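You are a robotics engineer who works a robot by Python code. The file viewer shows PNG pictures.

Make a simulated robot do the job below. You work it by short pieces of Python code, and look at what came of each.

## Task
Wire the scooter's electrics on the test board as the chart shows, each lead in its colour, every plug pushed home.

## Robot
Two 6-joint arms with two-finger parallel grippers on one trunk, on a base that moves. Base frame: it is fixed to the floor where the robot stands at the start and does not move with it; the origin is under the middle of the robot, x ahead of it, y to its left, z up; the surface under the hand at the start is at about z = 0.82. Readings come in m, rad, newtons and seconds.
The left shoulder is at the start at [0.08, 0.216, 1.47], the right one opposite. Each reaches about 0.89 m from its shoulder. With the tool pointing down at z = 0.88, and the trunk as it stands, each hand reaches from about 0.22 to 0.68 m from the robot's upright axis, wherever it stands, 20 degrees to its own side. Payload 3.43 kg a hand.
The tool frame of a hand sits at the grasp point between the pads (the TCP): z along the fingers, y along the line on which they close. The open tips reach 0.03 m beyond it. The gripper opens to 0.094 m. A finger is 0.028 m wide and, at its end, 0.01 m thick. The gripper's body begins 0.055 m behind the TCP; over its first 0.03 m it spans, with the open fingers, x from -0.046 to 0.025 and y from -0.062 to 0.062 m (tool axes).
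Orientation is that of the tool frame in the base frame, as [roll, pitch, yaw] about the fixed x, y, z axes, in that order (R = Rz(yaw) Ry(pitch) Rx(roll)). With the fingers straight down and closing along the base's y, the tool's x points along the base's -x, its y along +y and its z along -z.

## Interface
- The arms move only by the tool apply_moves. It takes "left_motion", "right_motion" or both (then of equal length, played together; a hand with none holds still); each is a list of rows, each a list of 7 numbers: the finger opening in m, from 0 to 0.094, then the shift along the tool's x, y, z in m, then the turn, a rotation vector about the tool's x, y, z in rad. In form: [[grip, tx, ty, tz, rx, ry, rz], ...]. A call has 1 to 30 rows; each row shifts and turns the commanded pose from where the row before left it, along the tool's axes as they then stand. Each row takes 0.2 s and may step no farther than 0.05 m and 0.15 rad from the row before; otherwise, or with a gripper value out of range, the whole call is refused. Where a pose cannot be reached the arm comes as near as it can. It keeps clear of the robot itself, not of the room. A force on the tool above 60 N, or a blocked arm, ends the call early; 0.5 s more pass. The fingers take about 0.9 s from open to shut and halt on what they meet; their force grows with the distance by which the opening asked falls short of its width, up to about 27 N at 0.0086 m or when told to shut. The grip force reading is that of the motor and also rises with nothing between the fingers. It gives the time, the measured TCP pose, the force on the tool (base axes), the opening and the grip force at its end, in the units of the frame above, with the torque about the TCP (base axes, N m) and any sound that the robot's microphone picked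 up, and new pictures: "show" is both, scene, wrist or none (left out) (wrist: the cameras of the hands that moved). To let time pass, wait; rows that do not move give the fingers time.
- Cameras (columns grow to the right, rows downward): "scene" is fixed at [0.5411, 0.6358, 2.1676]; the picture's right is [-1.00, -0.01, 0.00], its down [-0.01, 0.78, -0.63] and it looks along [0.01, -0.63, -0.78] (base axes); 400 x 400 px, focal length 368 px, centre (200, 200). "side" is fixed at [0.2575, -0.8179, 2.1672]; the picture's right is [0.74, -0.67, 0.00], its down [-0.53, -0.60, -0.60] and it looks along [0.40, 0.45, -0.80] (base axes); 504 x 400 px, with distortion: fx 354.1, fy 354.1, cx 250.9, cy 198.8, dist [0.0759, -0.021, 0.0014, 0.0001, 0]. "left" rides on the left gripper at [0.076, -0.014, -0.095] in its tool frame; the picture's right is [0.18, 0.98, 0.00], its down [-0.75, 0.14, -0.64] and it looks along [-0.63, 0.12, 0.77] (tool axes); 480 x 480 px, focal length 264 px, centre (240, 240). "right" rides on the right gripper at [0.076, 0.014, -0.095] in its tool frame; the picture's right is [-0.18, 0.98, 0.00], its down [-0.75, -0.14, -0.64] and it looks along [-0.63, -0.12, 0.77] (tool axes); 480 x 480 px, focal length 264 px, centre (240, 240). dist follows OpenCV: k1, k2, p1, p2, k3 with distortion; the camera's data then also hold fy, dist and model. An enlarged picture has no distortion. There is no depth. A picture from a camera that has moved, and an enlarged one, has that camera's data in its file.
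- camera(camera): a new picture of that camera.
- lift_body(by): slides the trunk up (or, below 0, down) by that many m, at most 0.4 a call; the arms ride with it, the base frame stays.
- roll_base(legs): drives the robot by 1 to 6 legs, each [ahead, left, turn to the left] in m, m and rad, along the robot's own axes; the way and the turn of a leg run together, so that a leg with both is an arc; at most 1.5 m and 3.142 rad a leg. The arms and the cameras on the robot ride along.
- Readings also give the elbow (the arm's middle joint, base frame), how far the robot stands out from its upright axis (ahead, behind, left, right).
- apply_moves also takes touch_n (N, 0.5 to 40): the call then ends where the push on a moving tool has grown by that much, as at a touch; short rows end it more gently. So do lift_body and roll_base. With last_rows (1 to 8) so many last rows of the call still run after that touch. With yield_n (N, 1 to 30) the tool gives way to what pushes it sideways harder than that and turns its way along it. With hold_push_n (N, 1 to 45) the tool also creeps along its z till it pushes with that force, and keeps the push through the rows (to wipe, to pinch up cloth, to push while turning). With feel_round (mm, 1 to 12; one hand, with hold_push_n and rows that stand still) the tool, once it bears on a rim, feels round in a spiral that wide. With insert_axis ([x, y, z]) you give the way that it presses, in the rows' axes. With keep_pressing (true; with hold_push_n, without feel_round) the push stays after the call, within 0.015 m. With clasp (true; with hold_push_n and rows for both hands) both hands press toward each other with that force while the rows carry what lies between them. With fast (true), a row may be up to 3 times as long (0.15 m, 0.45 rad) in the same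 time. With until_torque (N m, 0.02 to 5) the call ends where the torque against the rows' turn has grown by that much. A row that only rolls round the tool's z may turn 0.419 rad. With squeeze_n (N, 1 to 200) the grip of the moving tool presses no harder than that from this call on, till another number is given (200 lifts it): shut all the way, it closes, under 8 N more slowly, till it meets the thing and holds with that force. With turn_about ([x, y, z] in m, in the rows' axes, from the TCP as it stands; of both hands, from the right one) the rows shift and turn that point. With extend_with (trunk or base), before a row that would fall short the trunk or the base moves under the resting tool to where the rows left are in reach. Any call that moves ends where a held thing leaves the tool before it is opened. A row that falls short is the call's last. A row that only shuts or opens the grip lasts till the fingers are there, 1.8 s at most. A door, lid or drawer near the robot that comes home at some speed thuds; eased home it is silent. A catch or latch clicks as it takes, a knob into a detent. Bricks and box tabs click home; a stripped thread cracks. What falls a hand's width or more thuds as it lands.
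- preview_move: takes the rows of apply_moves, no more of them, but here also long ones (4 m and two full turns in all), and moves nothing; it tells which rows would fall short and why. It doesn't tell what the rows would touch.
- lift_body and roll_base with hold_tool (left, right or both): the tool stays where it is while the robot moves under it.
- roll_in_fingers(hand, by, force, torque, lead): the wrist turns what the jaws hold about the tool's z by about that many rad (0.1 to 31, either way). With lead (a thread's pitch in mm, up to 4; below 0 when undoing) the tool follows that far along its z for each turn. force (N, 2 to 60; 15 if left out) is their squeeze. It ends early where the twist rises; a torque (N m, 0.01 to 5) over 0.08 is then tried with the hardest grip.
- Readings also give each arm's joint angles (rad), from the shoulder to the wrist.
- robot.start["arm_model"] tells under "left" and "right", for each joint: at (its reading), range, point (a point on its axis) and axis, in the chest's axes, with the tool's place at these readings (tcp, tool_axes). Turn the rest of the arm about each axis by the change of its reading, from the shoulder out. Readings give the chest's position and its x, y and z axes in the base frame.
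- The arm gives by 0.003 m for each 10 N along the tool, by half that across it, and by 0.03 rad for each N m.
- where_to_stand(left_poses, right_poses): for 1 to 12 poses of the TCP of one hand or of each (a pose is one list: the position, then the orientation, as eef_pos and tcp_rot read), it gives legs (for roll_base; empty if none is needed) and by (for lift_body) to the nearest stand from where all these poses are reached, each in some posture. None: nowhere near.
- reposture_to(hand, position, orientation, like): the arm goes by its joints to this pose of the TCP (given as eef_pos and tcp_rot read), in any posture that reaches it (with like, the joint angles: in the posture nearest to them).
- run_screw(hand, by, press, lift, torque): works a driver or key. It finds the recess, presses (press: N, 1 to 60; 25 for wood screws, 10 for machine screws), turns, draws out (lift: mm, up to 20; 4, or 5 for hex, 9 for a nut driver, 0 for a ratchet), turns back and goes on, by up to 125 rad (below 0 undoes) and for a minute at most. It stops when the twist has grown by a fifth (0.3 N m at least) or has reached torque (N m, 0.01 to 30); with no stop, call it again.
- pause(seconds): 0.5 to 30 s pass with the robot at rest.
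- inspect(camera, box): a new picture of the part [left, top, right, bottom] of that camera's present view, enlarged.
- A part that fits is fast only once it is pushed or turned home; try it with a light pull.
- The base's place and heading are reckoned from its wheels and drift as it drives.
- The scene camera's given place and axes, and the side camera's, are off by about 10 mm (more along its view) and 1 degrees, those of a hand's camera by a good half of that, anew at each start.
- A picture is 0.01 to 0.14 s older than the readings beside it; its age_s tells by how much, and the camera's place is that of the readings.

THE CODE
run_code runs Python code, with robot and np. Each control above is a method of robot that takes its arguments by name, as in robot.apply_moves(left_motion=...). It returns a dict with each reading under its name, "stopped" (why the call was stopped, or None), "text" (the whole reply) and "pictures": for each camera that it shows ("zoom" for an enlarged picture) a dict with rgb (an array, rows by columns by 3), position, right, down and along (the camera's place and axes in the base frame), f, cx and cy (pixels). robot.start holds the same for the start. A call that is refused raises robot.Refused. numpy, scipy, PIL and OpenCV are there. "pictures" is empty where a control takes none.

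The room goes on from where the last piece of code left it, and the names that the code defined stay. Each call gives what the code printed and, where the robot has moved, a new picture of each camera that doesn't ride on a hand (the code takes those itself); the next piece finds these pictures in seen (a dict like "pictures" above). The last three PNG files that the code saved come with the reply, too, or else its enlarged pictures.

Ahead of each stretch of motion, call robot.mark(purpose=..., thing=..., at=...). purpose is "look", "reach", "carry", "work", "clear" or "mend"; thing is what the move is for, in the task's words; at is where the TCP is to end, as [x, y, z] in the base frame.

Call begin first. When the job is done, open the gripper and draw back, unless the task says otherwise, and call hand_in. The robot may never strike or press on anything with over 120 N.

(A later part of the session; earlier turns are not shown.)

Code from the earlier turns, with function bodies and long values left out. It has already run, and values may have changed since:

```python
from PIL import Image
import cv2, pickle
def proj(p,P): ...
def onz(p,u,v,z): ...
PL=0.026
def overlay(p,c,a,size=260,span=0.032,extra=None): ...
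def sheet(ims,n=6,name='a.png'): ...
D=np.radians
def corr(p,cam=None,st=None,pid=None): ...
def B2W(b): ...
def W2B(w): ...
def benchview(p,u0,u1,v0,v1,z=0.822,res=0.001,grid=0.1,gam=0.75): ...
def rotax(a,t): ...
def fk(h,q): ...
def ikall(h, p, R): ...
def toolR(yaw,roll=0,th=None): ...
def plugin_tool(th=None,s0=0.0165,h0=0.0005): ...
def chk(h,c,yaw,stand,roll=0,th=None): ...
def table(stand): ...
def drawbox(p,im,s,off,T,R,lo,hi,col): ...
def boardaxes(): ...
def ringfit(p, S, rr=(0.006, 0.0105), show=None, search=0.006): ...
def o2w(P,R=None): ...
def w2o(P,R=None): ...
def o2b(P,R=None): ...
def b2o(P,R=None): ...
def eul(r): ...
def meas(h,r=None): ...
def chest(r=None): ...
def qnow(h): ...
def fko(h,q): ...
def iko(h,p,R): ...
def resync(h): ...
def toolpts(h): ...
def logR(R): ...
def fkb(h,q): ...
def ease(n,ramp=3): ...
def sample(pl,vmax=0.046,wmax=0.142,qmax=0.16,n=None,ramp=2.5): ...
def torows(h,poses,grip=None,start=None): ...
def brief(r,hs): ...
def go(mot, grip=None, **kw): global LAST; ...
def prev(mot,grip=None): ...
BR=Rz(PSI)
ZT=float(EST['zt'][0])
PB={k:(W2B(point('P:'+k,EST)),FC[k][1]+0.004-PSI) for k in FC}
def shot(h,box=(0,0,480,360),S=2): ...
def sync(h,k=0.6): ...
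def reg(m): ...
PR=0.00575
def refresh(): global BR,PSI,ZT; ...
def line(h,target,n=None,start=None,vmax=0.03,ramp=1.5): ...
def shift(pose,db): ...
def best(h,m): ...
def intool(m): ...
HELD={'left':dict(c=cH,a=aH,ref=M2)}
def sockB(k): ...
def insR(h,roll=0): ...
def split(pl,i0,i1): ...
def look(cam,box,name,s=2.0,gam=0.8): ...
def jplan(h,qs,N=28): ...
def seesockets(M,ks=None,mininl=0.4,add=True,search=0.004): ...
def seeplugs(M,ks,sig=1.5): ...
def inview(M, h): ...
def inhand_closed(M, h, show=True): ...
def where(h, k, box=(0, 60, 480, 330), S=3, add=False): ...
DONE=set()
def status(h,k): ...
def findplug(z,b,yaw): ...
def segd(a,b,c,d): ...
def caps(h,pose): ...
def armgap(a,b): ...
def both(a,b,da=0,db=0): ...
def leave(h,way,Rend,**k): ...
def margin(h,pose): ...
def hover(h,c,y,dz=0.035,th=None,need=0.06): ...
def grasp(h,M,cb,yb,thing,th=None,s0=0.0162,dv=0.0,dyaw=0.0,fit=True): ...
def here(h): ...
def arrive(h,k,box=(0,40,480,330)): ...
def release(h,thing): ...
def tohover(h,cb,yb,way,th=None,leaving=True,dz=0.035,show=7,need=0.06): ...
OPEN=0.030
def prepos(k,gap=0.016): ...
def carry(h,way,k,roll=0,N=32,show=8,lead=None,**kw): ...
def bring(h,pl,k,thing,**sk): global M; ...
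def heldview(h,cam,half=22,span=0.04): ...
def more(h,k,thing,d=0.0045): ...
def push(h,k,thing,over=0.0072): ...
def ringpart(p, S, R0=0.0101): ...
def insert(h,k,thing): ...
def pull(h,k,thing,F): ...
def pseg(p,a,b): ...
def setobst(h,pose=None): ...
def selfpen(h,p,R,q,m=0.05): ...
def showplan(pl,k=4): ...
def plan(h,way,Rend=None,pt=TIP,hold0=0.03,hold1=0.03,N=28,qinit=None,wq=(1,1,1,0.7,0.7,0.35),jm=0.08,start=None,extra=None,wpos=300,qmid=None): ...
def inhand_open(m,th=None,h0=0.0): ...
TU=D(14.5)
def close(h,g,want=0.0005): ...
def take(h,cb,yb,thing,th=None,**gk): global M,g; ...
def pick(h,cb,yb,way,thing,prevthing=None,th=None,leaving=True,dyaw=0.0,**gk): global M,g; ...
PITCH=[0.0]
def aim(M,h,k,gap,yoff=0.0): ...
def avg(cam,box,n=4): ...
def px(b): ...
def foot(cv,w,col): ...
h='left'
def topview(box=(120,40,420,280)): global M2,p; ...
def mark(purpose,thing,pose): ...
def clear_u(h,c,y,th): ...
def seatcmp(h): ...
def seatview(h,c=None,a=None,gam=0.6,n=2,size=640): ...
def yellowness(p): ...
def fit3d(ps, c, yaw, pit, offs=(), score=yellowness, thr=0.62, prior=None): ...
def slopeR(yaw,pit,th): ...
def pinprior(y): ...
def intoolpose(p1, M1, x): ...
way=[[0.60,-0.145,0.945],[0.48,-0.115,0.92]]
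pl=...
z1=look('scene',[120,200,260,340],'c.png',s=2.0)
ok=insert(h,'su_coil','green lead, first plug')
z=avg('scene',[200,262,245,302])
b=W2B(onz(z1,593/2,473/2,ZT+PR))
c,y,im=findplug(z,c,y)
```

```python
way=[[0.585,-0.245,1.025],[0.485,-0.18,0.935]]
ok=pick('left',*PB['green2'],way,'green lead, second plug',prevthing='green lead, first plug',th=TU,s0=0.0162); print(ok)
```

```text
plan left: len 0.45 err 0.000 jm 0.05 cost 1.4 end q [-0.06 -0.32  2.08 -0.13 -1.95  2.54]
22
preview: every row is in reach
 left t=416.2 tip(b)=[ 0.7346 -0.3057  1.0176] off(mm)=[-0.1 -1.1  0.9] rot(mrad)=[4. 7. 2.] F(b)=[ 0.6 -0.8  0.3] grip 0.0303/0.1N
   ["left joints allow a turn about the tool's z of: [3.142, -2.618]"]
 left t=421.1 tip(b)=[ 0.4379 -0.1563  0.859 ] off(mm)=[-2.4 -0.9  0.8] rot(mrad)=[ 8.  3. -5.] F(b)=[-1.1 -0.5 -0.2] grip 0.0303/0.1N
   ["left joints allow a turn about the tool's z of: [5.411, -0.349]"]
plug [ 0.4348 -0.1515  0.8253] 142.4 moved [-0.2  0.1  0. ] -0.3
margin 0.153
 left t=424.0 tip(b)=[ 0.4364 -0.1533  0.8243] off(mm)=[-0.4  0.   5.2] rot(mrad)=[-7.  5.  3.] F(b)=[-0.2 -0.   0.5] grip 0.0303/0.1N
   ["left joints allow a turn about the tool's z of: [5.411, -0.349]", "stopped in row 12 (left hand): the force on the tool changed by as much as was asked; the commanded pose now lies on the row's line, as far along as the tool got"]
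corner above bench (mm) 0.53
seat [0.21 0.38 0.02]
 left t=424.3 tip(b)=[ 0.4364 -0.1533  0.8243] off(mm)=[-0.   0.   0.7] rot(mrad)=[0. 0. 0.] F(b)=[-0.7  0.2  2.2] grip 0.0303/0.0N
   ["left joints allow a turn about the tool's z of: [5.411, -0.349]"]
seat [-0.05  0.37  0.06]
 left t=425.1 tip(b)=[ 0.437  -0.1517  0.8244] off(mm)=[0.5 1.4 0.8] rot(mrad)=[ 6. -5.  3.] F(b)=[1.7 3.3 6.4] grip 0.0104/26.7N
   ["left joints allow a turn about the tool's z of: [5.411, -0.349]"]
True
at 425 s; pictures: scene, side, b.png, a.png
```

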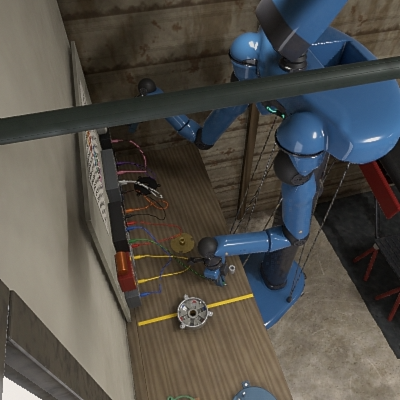

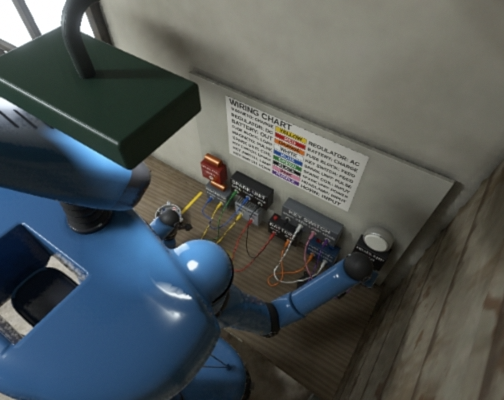

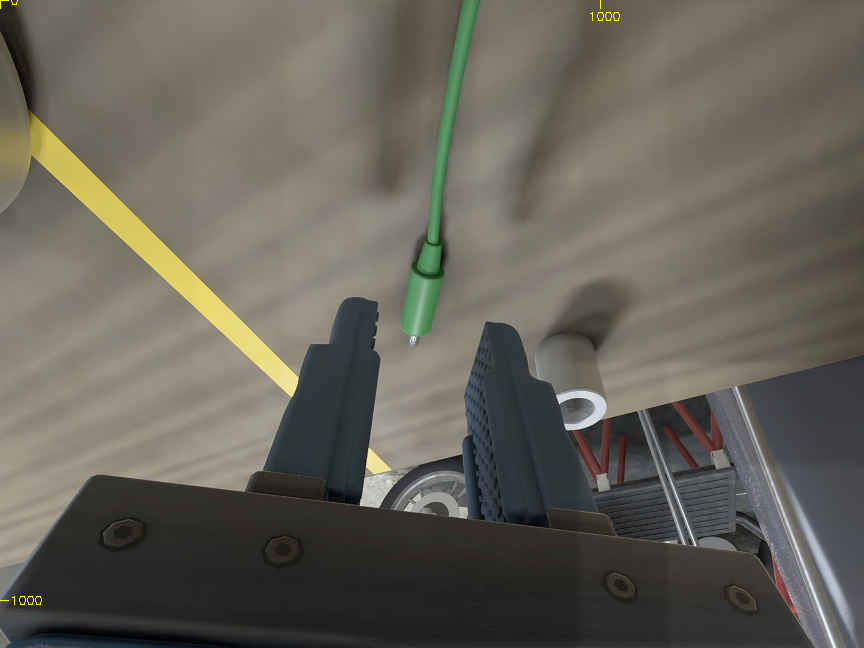

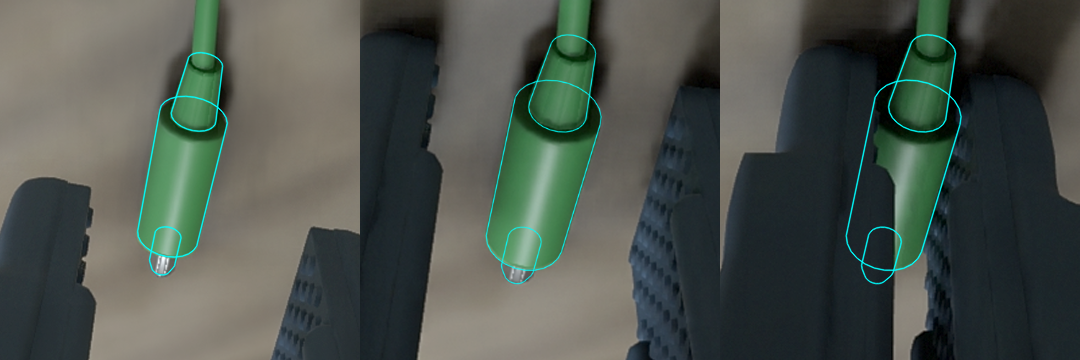

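```python
setobst(h); c=here(h)
pl=carry(h,[c+[0.008,-0.003,0.04],[0.50,-0.166,0.98],[0.59,-0.175,1.03],[0.665,-0.175,1.022]],'coil_in',show=4,hold0=0.04,N=32,jm=0.06)
bring(h,pl,'coil_in','green lead, second plug',vmax=0.03,ramp=4)
im=seatview(h,gam=0.8); Image.fromarray(np.hstack([im,cv2.resize(heldview(h,'scene'),(640,640))])).save('b.png')
z1=look('scene',[105,215,225,335],'c.png',s=2.0)
```

```text
plan left: len 0.41 err 0.000 jm 0.05 cost 1.4 end q [ 0.01  0.3   1.91 -0.   -1.95  0.01]
   0 tip [ 0.436 -0.153  0.824] z [-0.2   0.15 -0.97] x [ 0.77 -0.59 -0.25] q [-0.06 -0.32  1.96 -0.14 -1.86  2.54] wr [ 0.48 -0.19  1.05]
   4 tip [ 0.448 -0.157  0.874] z [-0.13  0.13 -0.98] x [ 0.76 -0.63 -0.18] q [-0.06 -0.33  2.14 -0.13 -1.95  2.49] wr [ 0.48 -0.19  1.11]
   8 tip [ 0.466 -0.162  0.922] z [ 0.03  0.1  -0.99] x [ 0.57 -0.82 -0.07] q [-0.06 -0.35  2.32 -0.11 -1.95  2.22] wr [ 0.46 -0.19  1.16]
  12 tip [ 0.491 -0.167  0.966] z [ 0.17  0.08 -0.98] x [ 0.23 -0.97 -0.04] q [-0.06 -0.33  2.44 -0.1  -1.95  1.83] wr [ 0.45 -0.19  1.2 ]
  16 tip [ 0.526 -0.173  1.002] z [ 0.28  0.05 -0.96] x [-0.18 -0.98 -0.1 ] q [-0.05 -0.26  2.49 -0.08 -1.95  1.41] wr [ 0.46 -0.18  1.23]
  20 tip [ 0.57  -0.177  1.025] z [ 0.36  0.03 -0.93] x [-0.54 -0.81 -0.23] q [-0.04 -0.15  2.46 -0.06 -1.95  0.98] wr [ 0.49 -0.18  1.24]
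  24 tip [ 0.621 -0.177  1.026] z [ 0.36  0.02 -0.93] x [-0.8  -0.51 -0.32] q [-0.02 -0.01  2.32 -0.04 -1.94  0.56] wr [ 0.54 -0.18  1.24]
  28 tip [ 0.671 -0.175  1.018] z [ 0.32  0.01 -0.95] x [-0.93 -0.17 -0.31] q [-0.    0.13  2.13 -0.02 -1.94  0.19] wr [ 0.6  -0.18  1.24]
  32 tip [ 0.721 -0.173  1.016] z [ 0.25  0.   -0.97] x [-0.97  0.   -0.25] q [ 0.01  0.3   1.91 -0.   -1.95  0.01] wr [ 0.66 -0.17  1.24]
23
preview: every row is in reach
 left t=430.3 tip(b)=[ 0.7203 -0.1733  1.0155] off(mm)=[-0.9  0.  -0.4] rot(mrad)=[ 2. -6. -1.] F(b)=[-0.1 -0.6 -0.4] grip 0.0103/27.3N
   ["left joints allow a turn about the tool's z of: [2.967, -2.967]"]
   mag_pulse [ 0.    0.99 -0.66] r 10.19 seen 0.41
   mag_charge [ 0.    0.82 -0.61] r 10.17 seen 0.77
   reg_ac [-0.    0.25 -0.68] r 10.10 seen 0.77
slip [-0.73  0.49] shoulder-socket [-16.52   0.24  -0.7 ] axis [ 1.    -0.     0.006] sig [0.4  0.37 0.48]
at 430 s; pictures: scene, side, a.png, b.png, c.png
```

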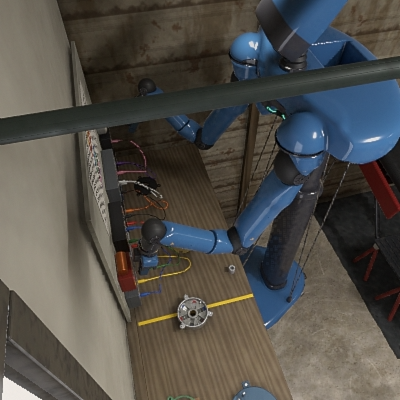

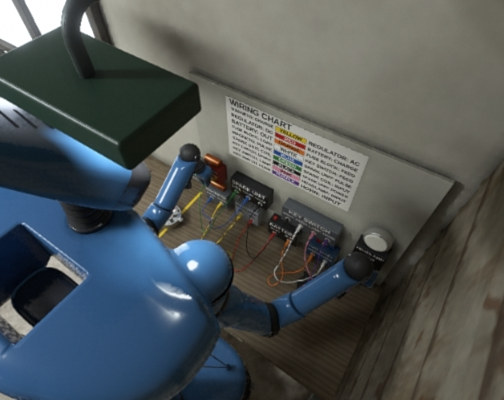

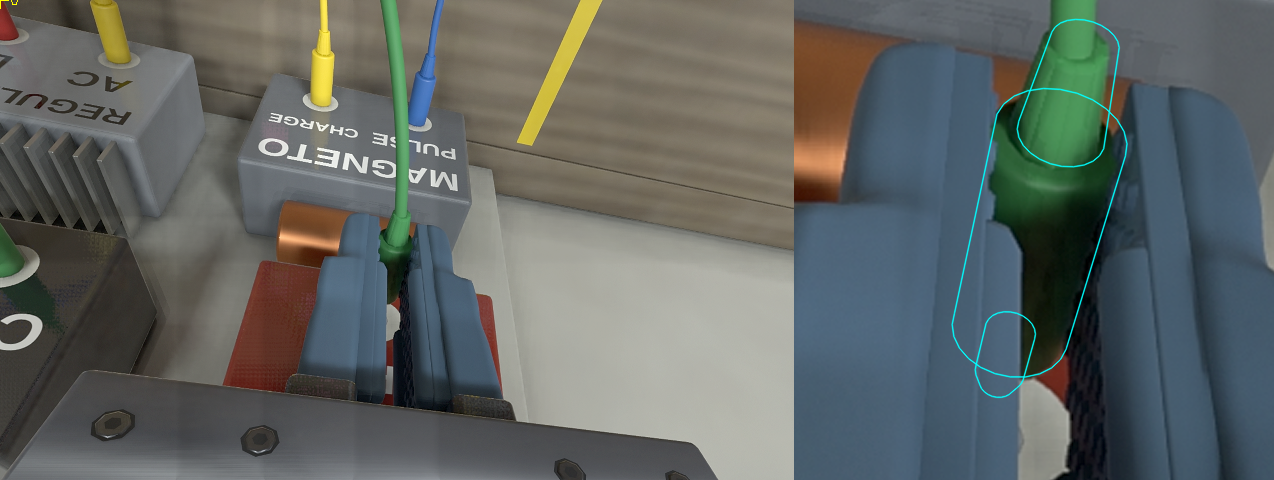

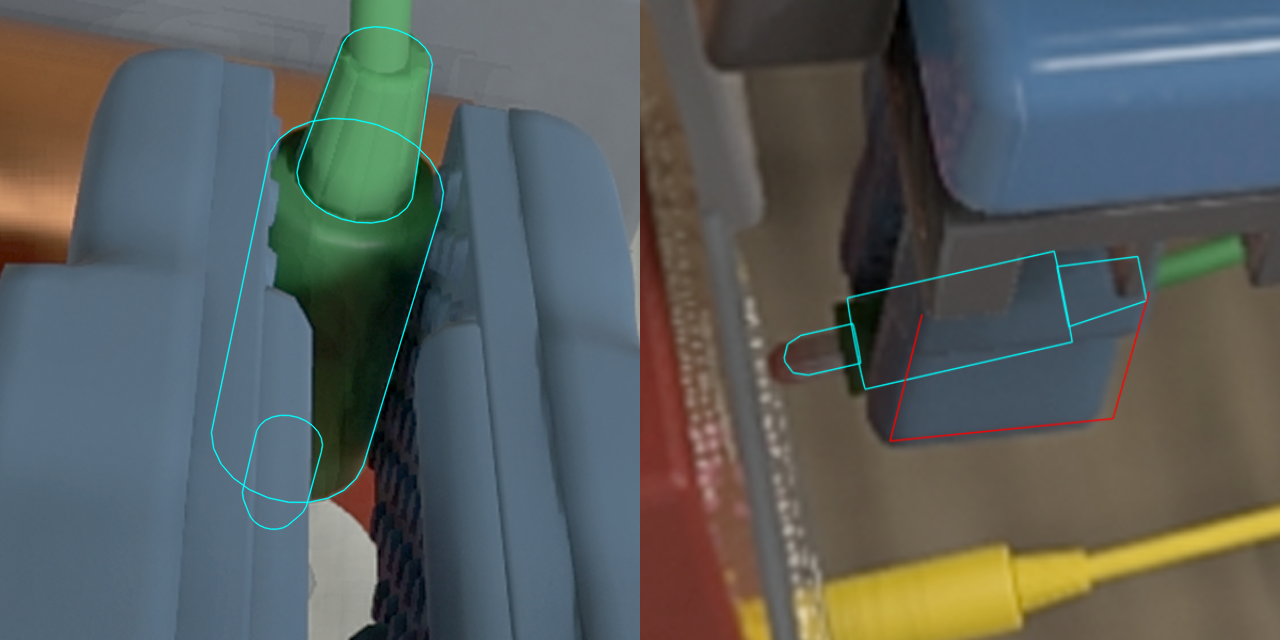

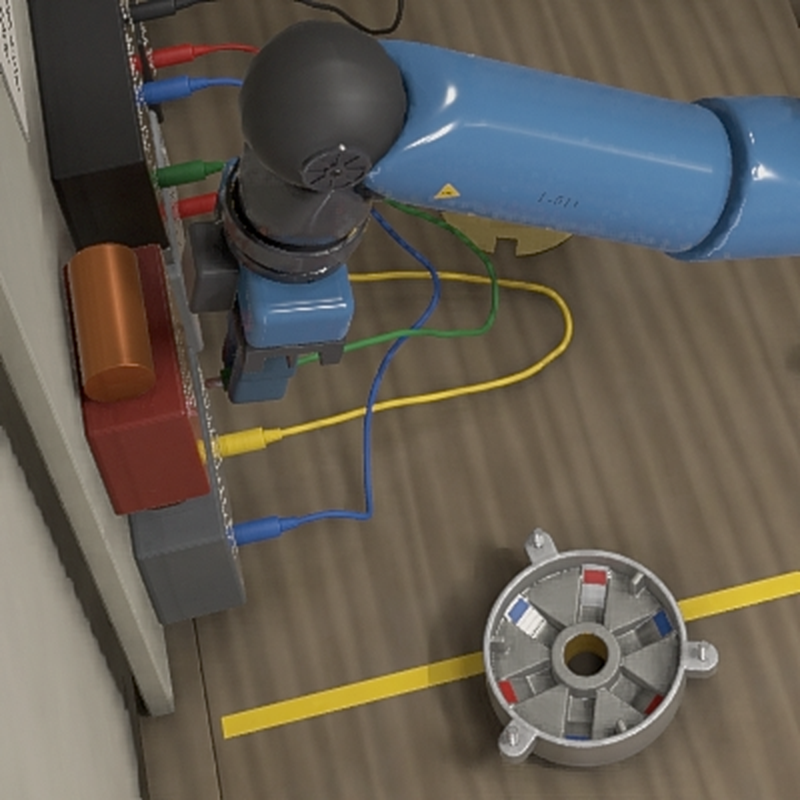

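```python
HELD[h]['dx']=-0.0003; PITCH[0]=D(1.8)
try: ok=insert(h,'coil_in','green lead, second plug')
finally: PITCH[0]=0.0
print(sorted(DONE),len(DONE))
```

```text
left t=432.7 tip(b)=[ 0.7379 -0.1738  1.0156] off(mm)=[-4.9 -0.7  0. ] rot(mrad)=[ 7. 20.  3.] F(b)=[-13.7   2.8   1.4] grip 0.0103/27.2N
   ["left joints allow a turn about the tool's z of: [2.967, -2.967]", 'heard: snap']
   mag_pulse [ 0.   -0.15  1.25] r 10.09 seen 0.44
   mag_charge [-0.    0.14  1.12] r 10.09 seen 0.75
slip [-0.53 -0.06] shoulder-socket (mm) [-0.27  0.19 -0.9 ]
 left t=433.7 tip(b)=[ 0.7379 -0.1738  1.0154] off(mm)=[ 3.8 -1.3 -0.5] rot(mrad)=[5. 4. 0.] F(b)=[ 2.1  1.6 -1.7] grip 0.0103/27.4N
   ["left joints allow a turn about the tool's z of: [2.967, -2.967]"]
   mag_pulse [-0.   -0.63  0.68] r 10.07 seen 0.49
   mag_charge [ 0.   -0.49  0.67] r 10.11 seen 0.76
slip [-0.17 -0.02] shoulder-socket (mm) [-0.13  0.32 -0.91]
HOLDS
['bat_charge', 'bat_out', 'coil_in', 'fuse_feed', 'fuse_load', 'horn_in', 'key_feed', 'key_horn', 'key_lamp', 'key_spark', 'lamp_in', 'mag_charge', 'mag_pulse', 'reg_ac', 'reg_dc', 'su_coil', 'su_power', 'su_pulse'] 18
at 434 s; pictures: scene, side, c.png
```

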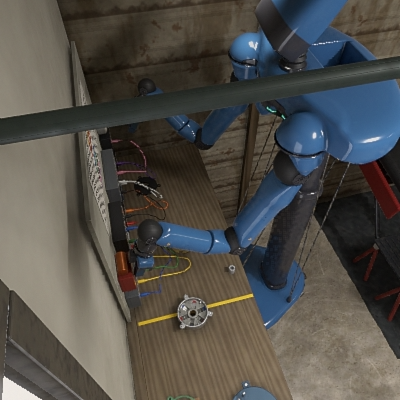

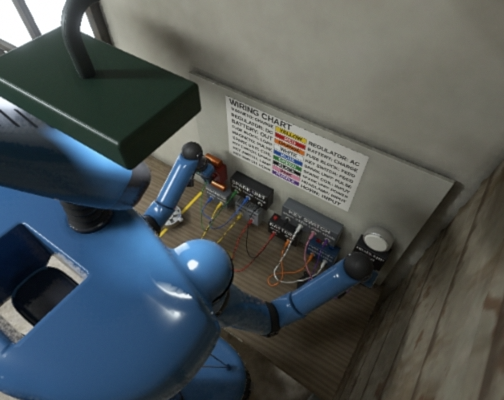

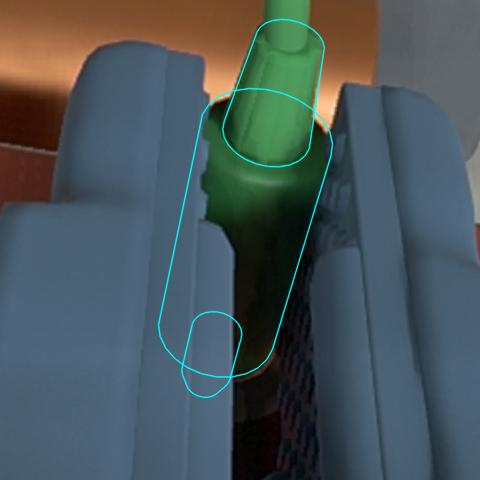

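```python
pll=leave('left',[[0.59,-0.10,1.10]],None,jm=0.06); showplan(pll,7); psl=sample(pll,vmax=0.03)
plr=plan('right',[[0.58,-0.85,1.11]],None,hold0=0,hold1=0); showplan(plr,14); psr=sample(plr,n=len(psl))
A,B=both(psl,psr); pv=prev({'left':A,'right':B}); print(armgap(A,B).min()); assert 'every row' in pv['text']
release('left','green lead, second plug')
mark('clear','green lead, second plug',A[-1])
n=len(A); gl=[OPEN]*3+[0.06]*(n-3)
r=go({'left':A,'right':B},grip={'left':gl,'right':0.06})
z1=look('side',[190,140,400,306],'a.png',s=2.4)
z2=look('scene',[95,190,215,310],'b.png',s=2.2)
z3=look('scene',[90,105,200,215],'c.png',s=2.2)
```

```text
plan left: len 0.20 err 0.000 jm 0.04 cost 0.6 end q [-0.17 -0.06  2.51 -0.65 -1.95  0.01]
   0 tip [ 0.734 -0.173  1.016] z [ 0.28  0.   -0.96] x [-0.96  0.   -0.28] q [ 0.01  0.31  1.89 -0.   -1.91  0.01] wr [ 0.67 -0.17  1.24]
   7 tip [ 0.71  -0.173  1.059] z [ 0.38  0.03 -0.92] x [-0.92  0.   -0.38] q [-0.01  0.25  2.11 -0.04 -1.96  0.01] wr [ 0.62 -0.18  1.28]
  14 tip [ 0.665 -0.164  1.081] z [ 0.48  0.15 -0.87] x [-0.88  0.   -0.48] q [-0.08  0.11  2.33 -0.22 -1.95  0.01] wr [ 0.55 -0.2   1.28]
  21 tip [ 0.625 -0.137  1.095] z [ 0.49  0.32 -0.81] x [-0.85 -0.03 -0.53] q [-0.14  0.02  2.46 -0.44 -1.95  0.01] wr [ 0.51 -0.21  1.29]
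  28 tip [ 0.59 -0.1   1.1 ] z [ 0.44  0.49 -0.76] x [-0.84 -0.07 -0.53] q [-0.17 -0.06  2.51 -0.65 -1.95  0.01] wr [ 0.49 -0.21  1.28]
plan right: len 0.09 err 0.000 jm 0.08 cost 0.1 end q [ 0.72  0.13  2.39  0.22 -1.93 -0.51]
   0 tip [ 0.655 -0.875  1.066] z [ 0.4  -0.09 -0.91] x [-0.91  0.04 -0.41] q [ 0.64  0.34  1.98  0.19 -1.92 -0.51] wr [ 0.56 -0.85  1.28]
  14 tip [ 0.618 -0.863  1.088] z [ 0.48 -0.15 -0.87] x [-0.87  0.03 -0.49] q [ 0.68  0.23  2.2   0.21 -1.93 -0.51] wr [ 0.51 -0.83  1.29]
  28 tip [ 0.58 -0.85  1.11] z [ 0.54 -0.21 -0.82] x [-0.83  0.03 -0.55] q [ 0.72  0.13  2.39  0.22 -1.93 -0.51] wr [ 0.45 -0.8   1.3 ]
preview: every row is in reach
0.31
 left t=434.8 tip(b)=[ 0.7358 -0.1738  1.0165] off(mm)=[ 1.6 -1.2  0.6] rot(mrad)=[ 3.  4. -0.] F(b)=[-0.6 -1.1 -0.1] grip 0.0304/0.0N
   ["left joints allow a turn about the tool's z of: [2.967, -2.967]"]
 left t=437.1 tip(b)=[ 0.5913 -0.1007  1.1005] off(mm)=[ 1.2 -0.7  0.5] rot(mrad)=[ 1. -3. -3.] F(b)=[-0.6 -0.5  0.6] grip 0.0605/0.0N
 right t=437.1 tip(b)=[ 0.5822 -0.8517  1.1108] off(mm)=[ 2.2 -1.7  0.8] rot(mrad)=[-2. -1. -0.] F(b)=[-0.1  0.1  0.3] grip 0.0600/0.0N
   ["left joints allow a turn about the tool's z of: [2.967, -2.967]", "right joints allow a turn about the tool's z of: [3.491, -2.443]"]
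at 437 s; pictures: scene, side, a.png, b.png, c.png
```

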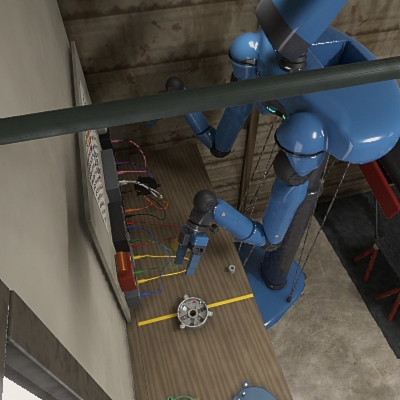

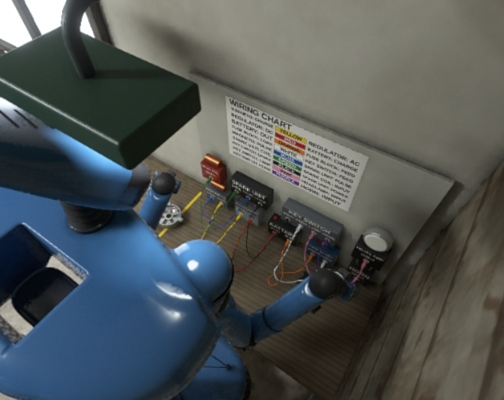

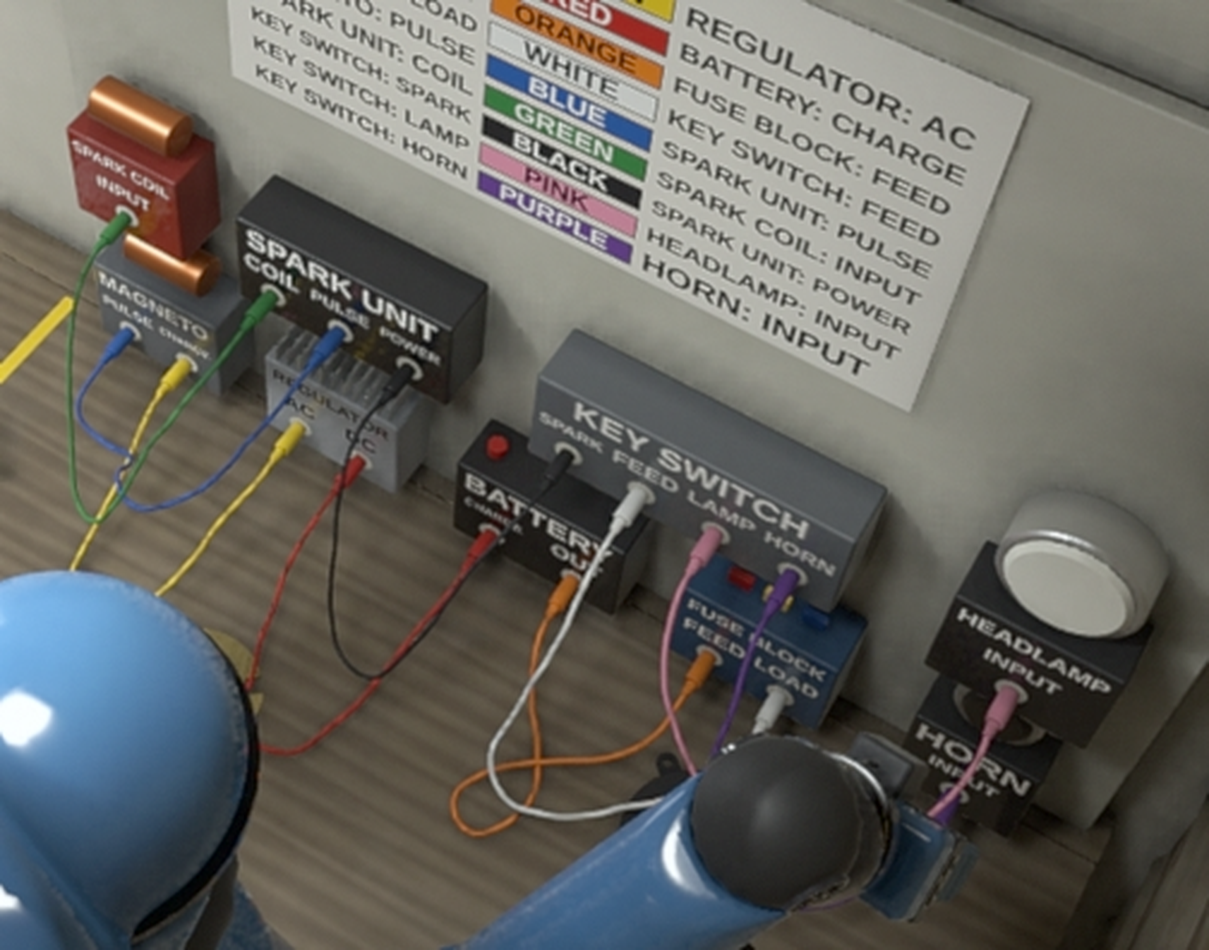

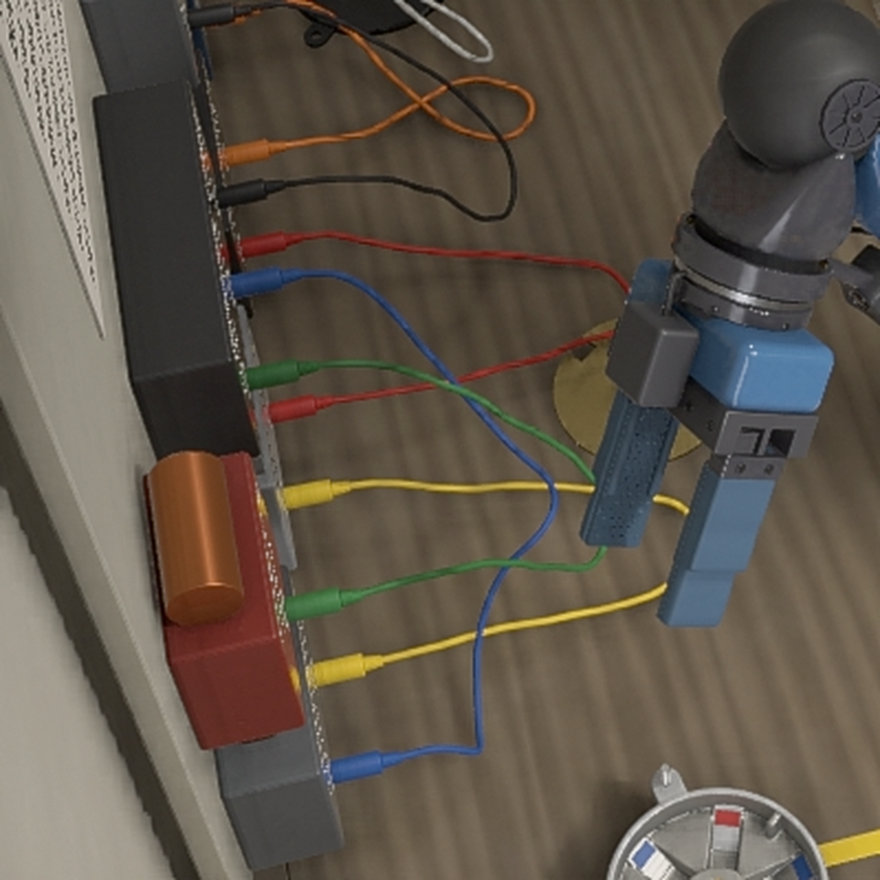

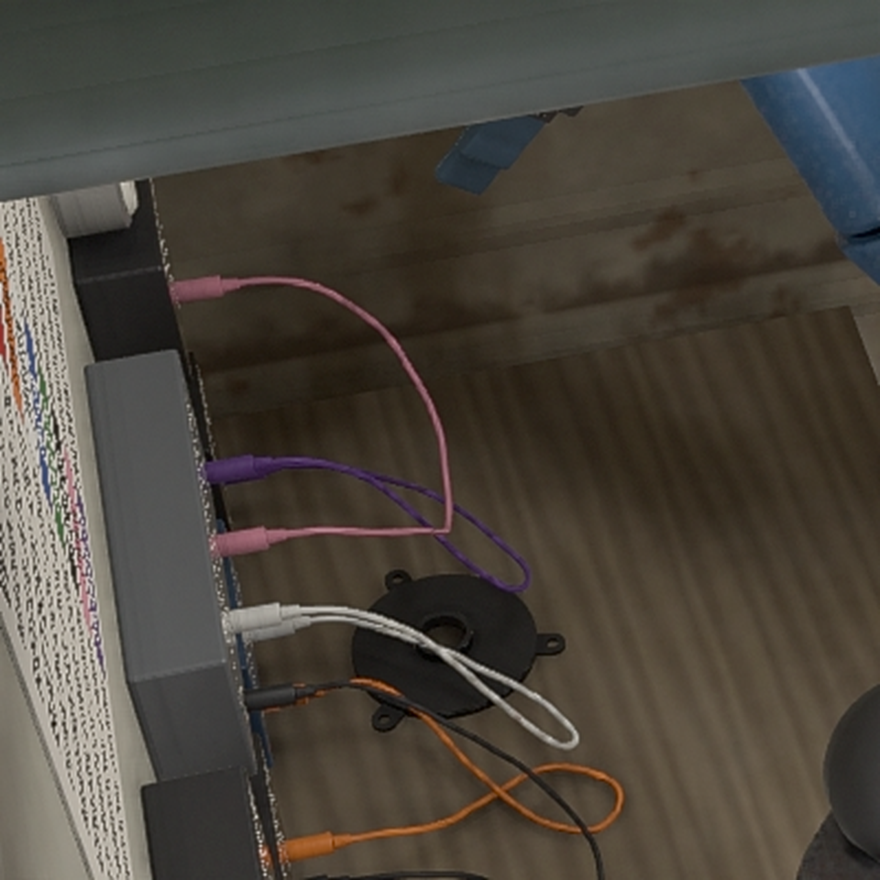

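```python
ims=[]
fs=corr(dict(seen['side'],cam='side')); fc=corr(dict(seen['scene'],cam='scene'))
order=['mag_pulse','su_pulse','mag_charge','reg_ac','reg_dc','bat_charge','bat_out','fuse_feed','fuse_load','key_feed','su_coil','coil_in','key_spark','su_power','key_lamp','lamp_in','key_horn','horn_in']
ims2=[]
for k in order:
    cW=B2W(sockB(k)-[PL/2,0,0])
    for cam,f,L in(('scene',fc,ims),('side',fs,ims2)):
        q=proj(f,cW); w=33 if cam=='scene' else 42
        z=avg(cam,[int(q[0]-w),int(q[1]-33),int(q[0]+w),int(q[1]+33)],2)
        im=overlay(z,cW,BR@np.array([1.,0,0]),size=220,span=0.033).copy(); cv2.putText(im,k,(4,16),0,0.55,(255,255,0),1,cv2.LINE_AA); L.append(im)
sheet(ims,6,'a.png'); sheet(ims2,6,'b.png')
zc=avg('side',[215,85,385,220],3)
ch=cv2.resize(zc['rgb'],(800,635),interpolation=cv2.INTER_CUBIC)
s0_=robot.start['pictures']['scene']['rgb']; s1_=robot.camera(camera='scene')['pictures']['scene']['rgb']
pair=np.hstack([cv2.resize(s[140:400,110:310],(400,520),interpolation=cv2.INTER_CUBIC) for s in(s0_,s1_)])
Image.fromarray(np.vstack([ch,pair])).save('c.png')
```

```text
at 437 s; pictures: a.png, b.png, c.png
```

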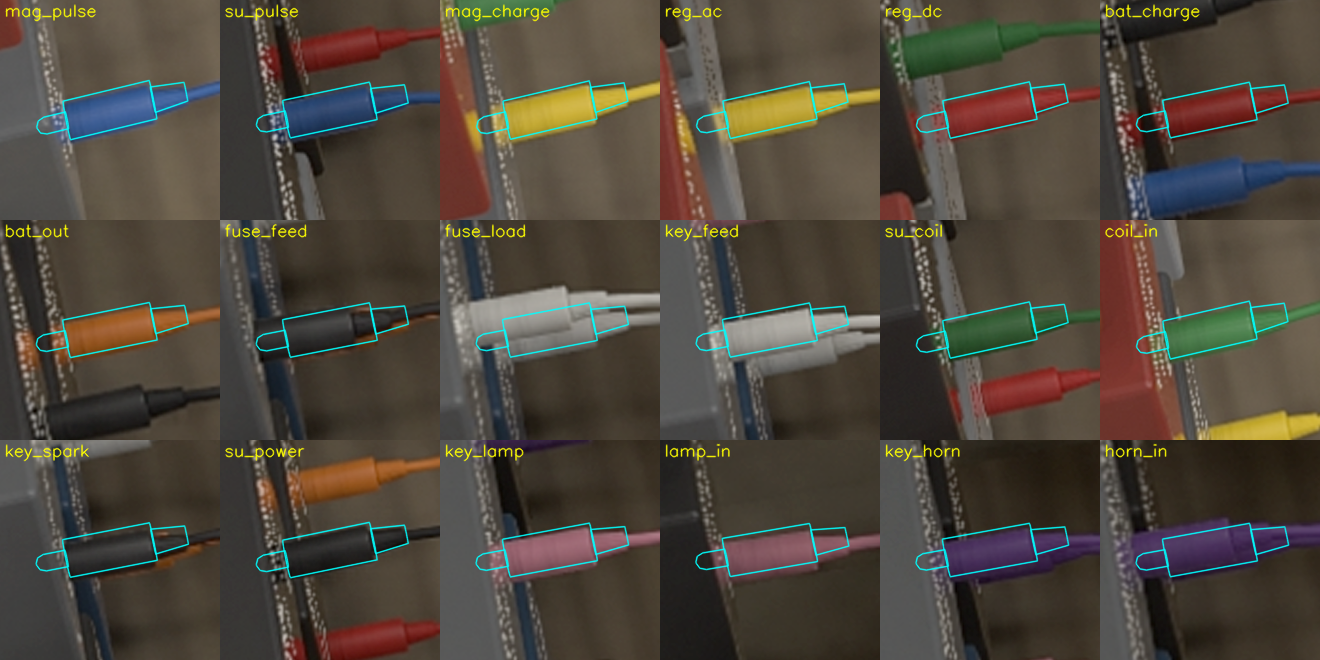

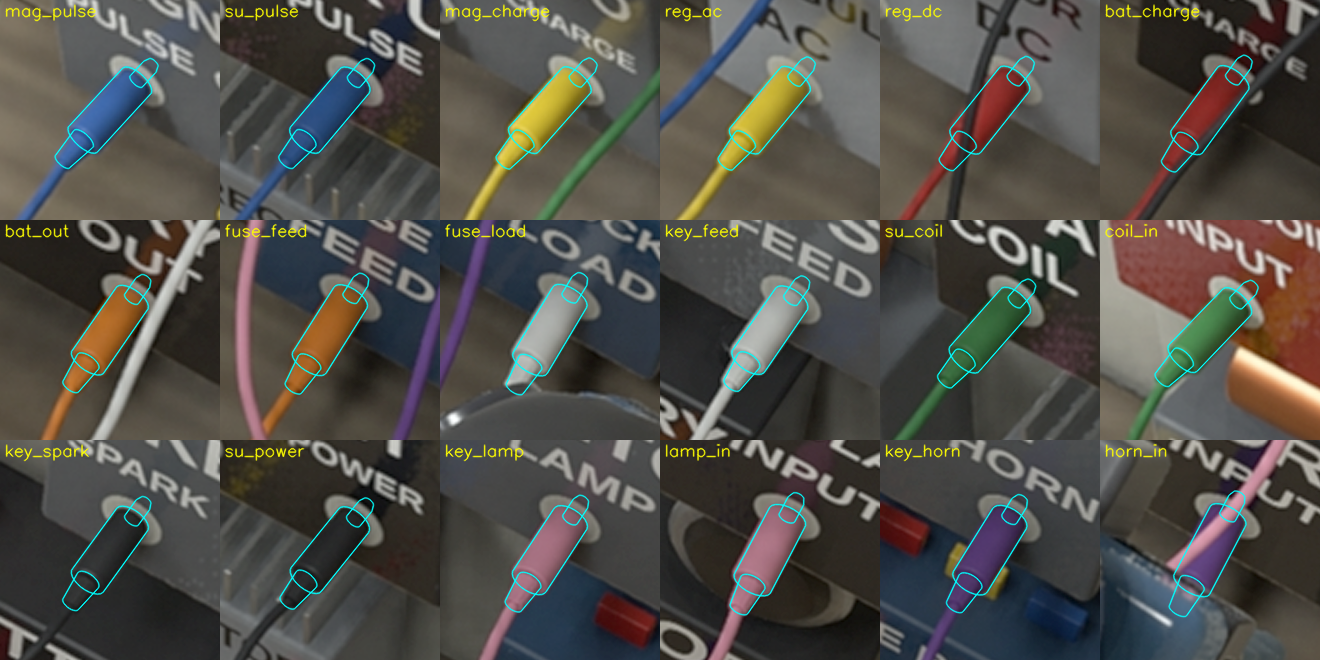

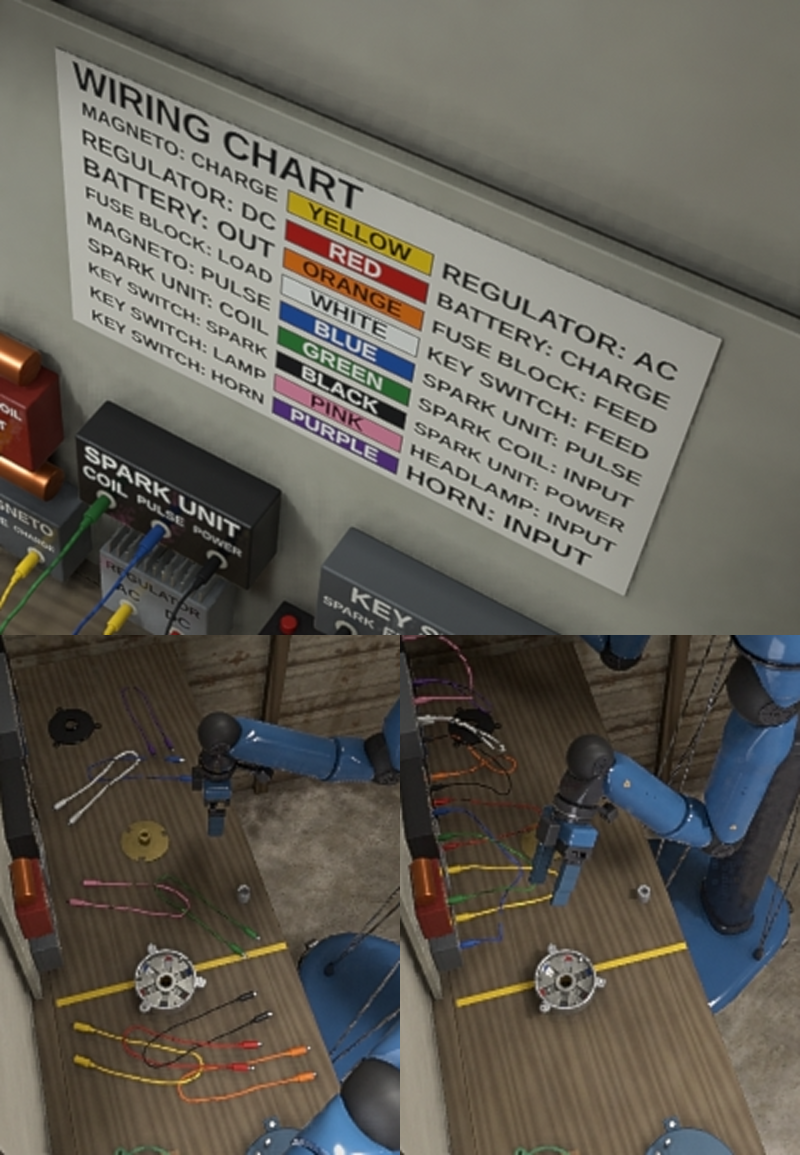

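Request:
hand_in()

```text
Handed in.
```

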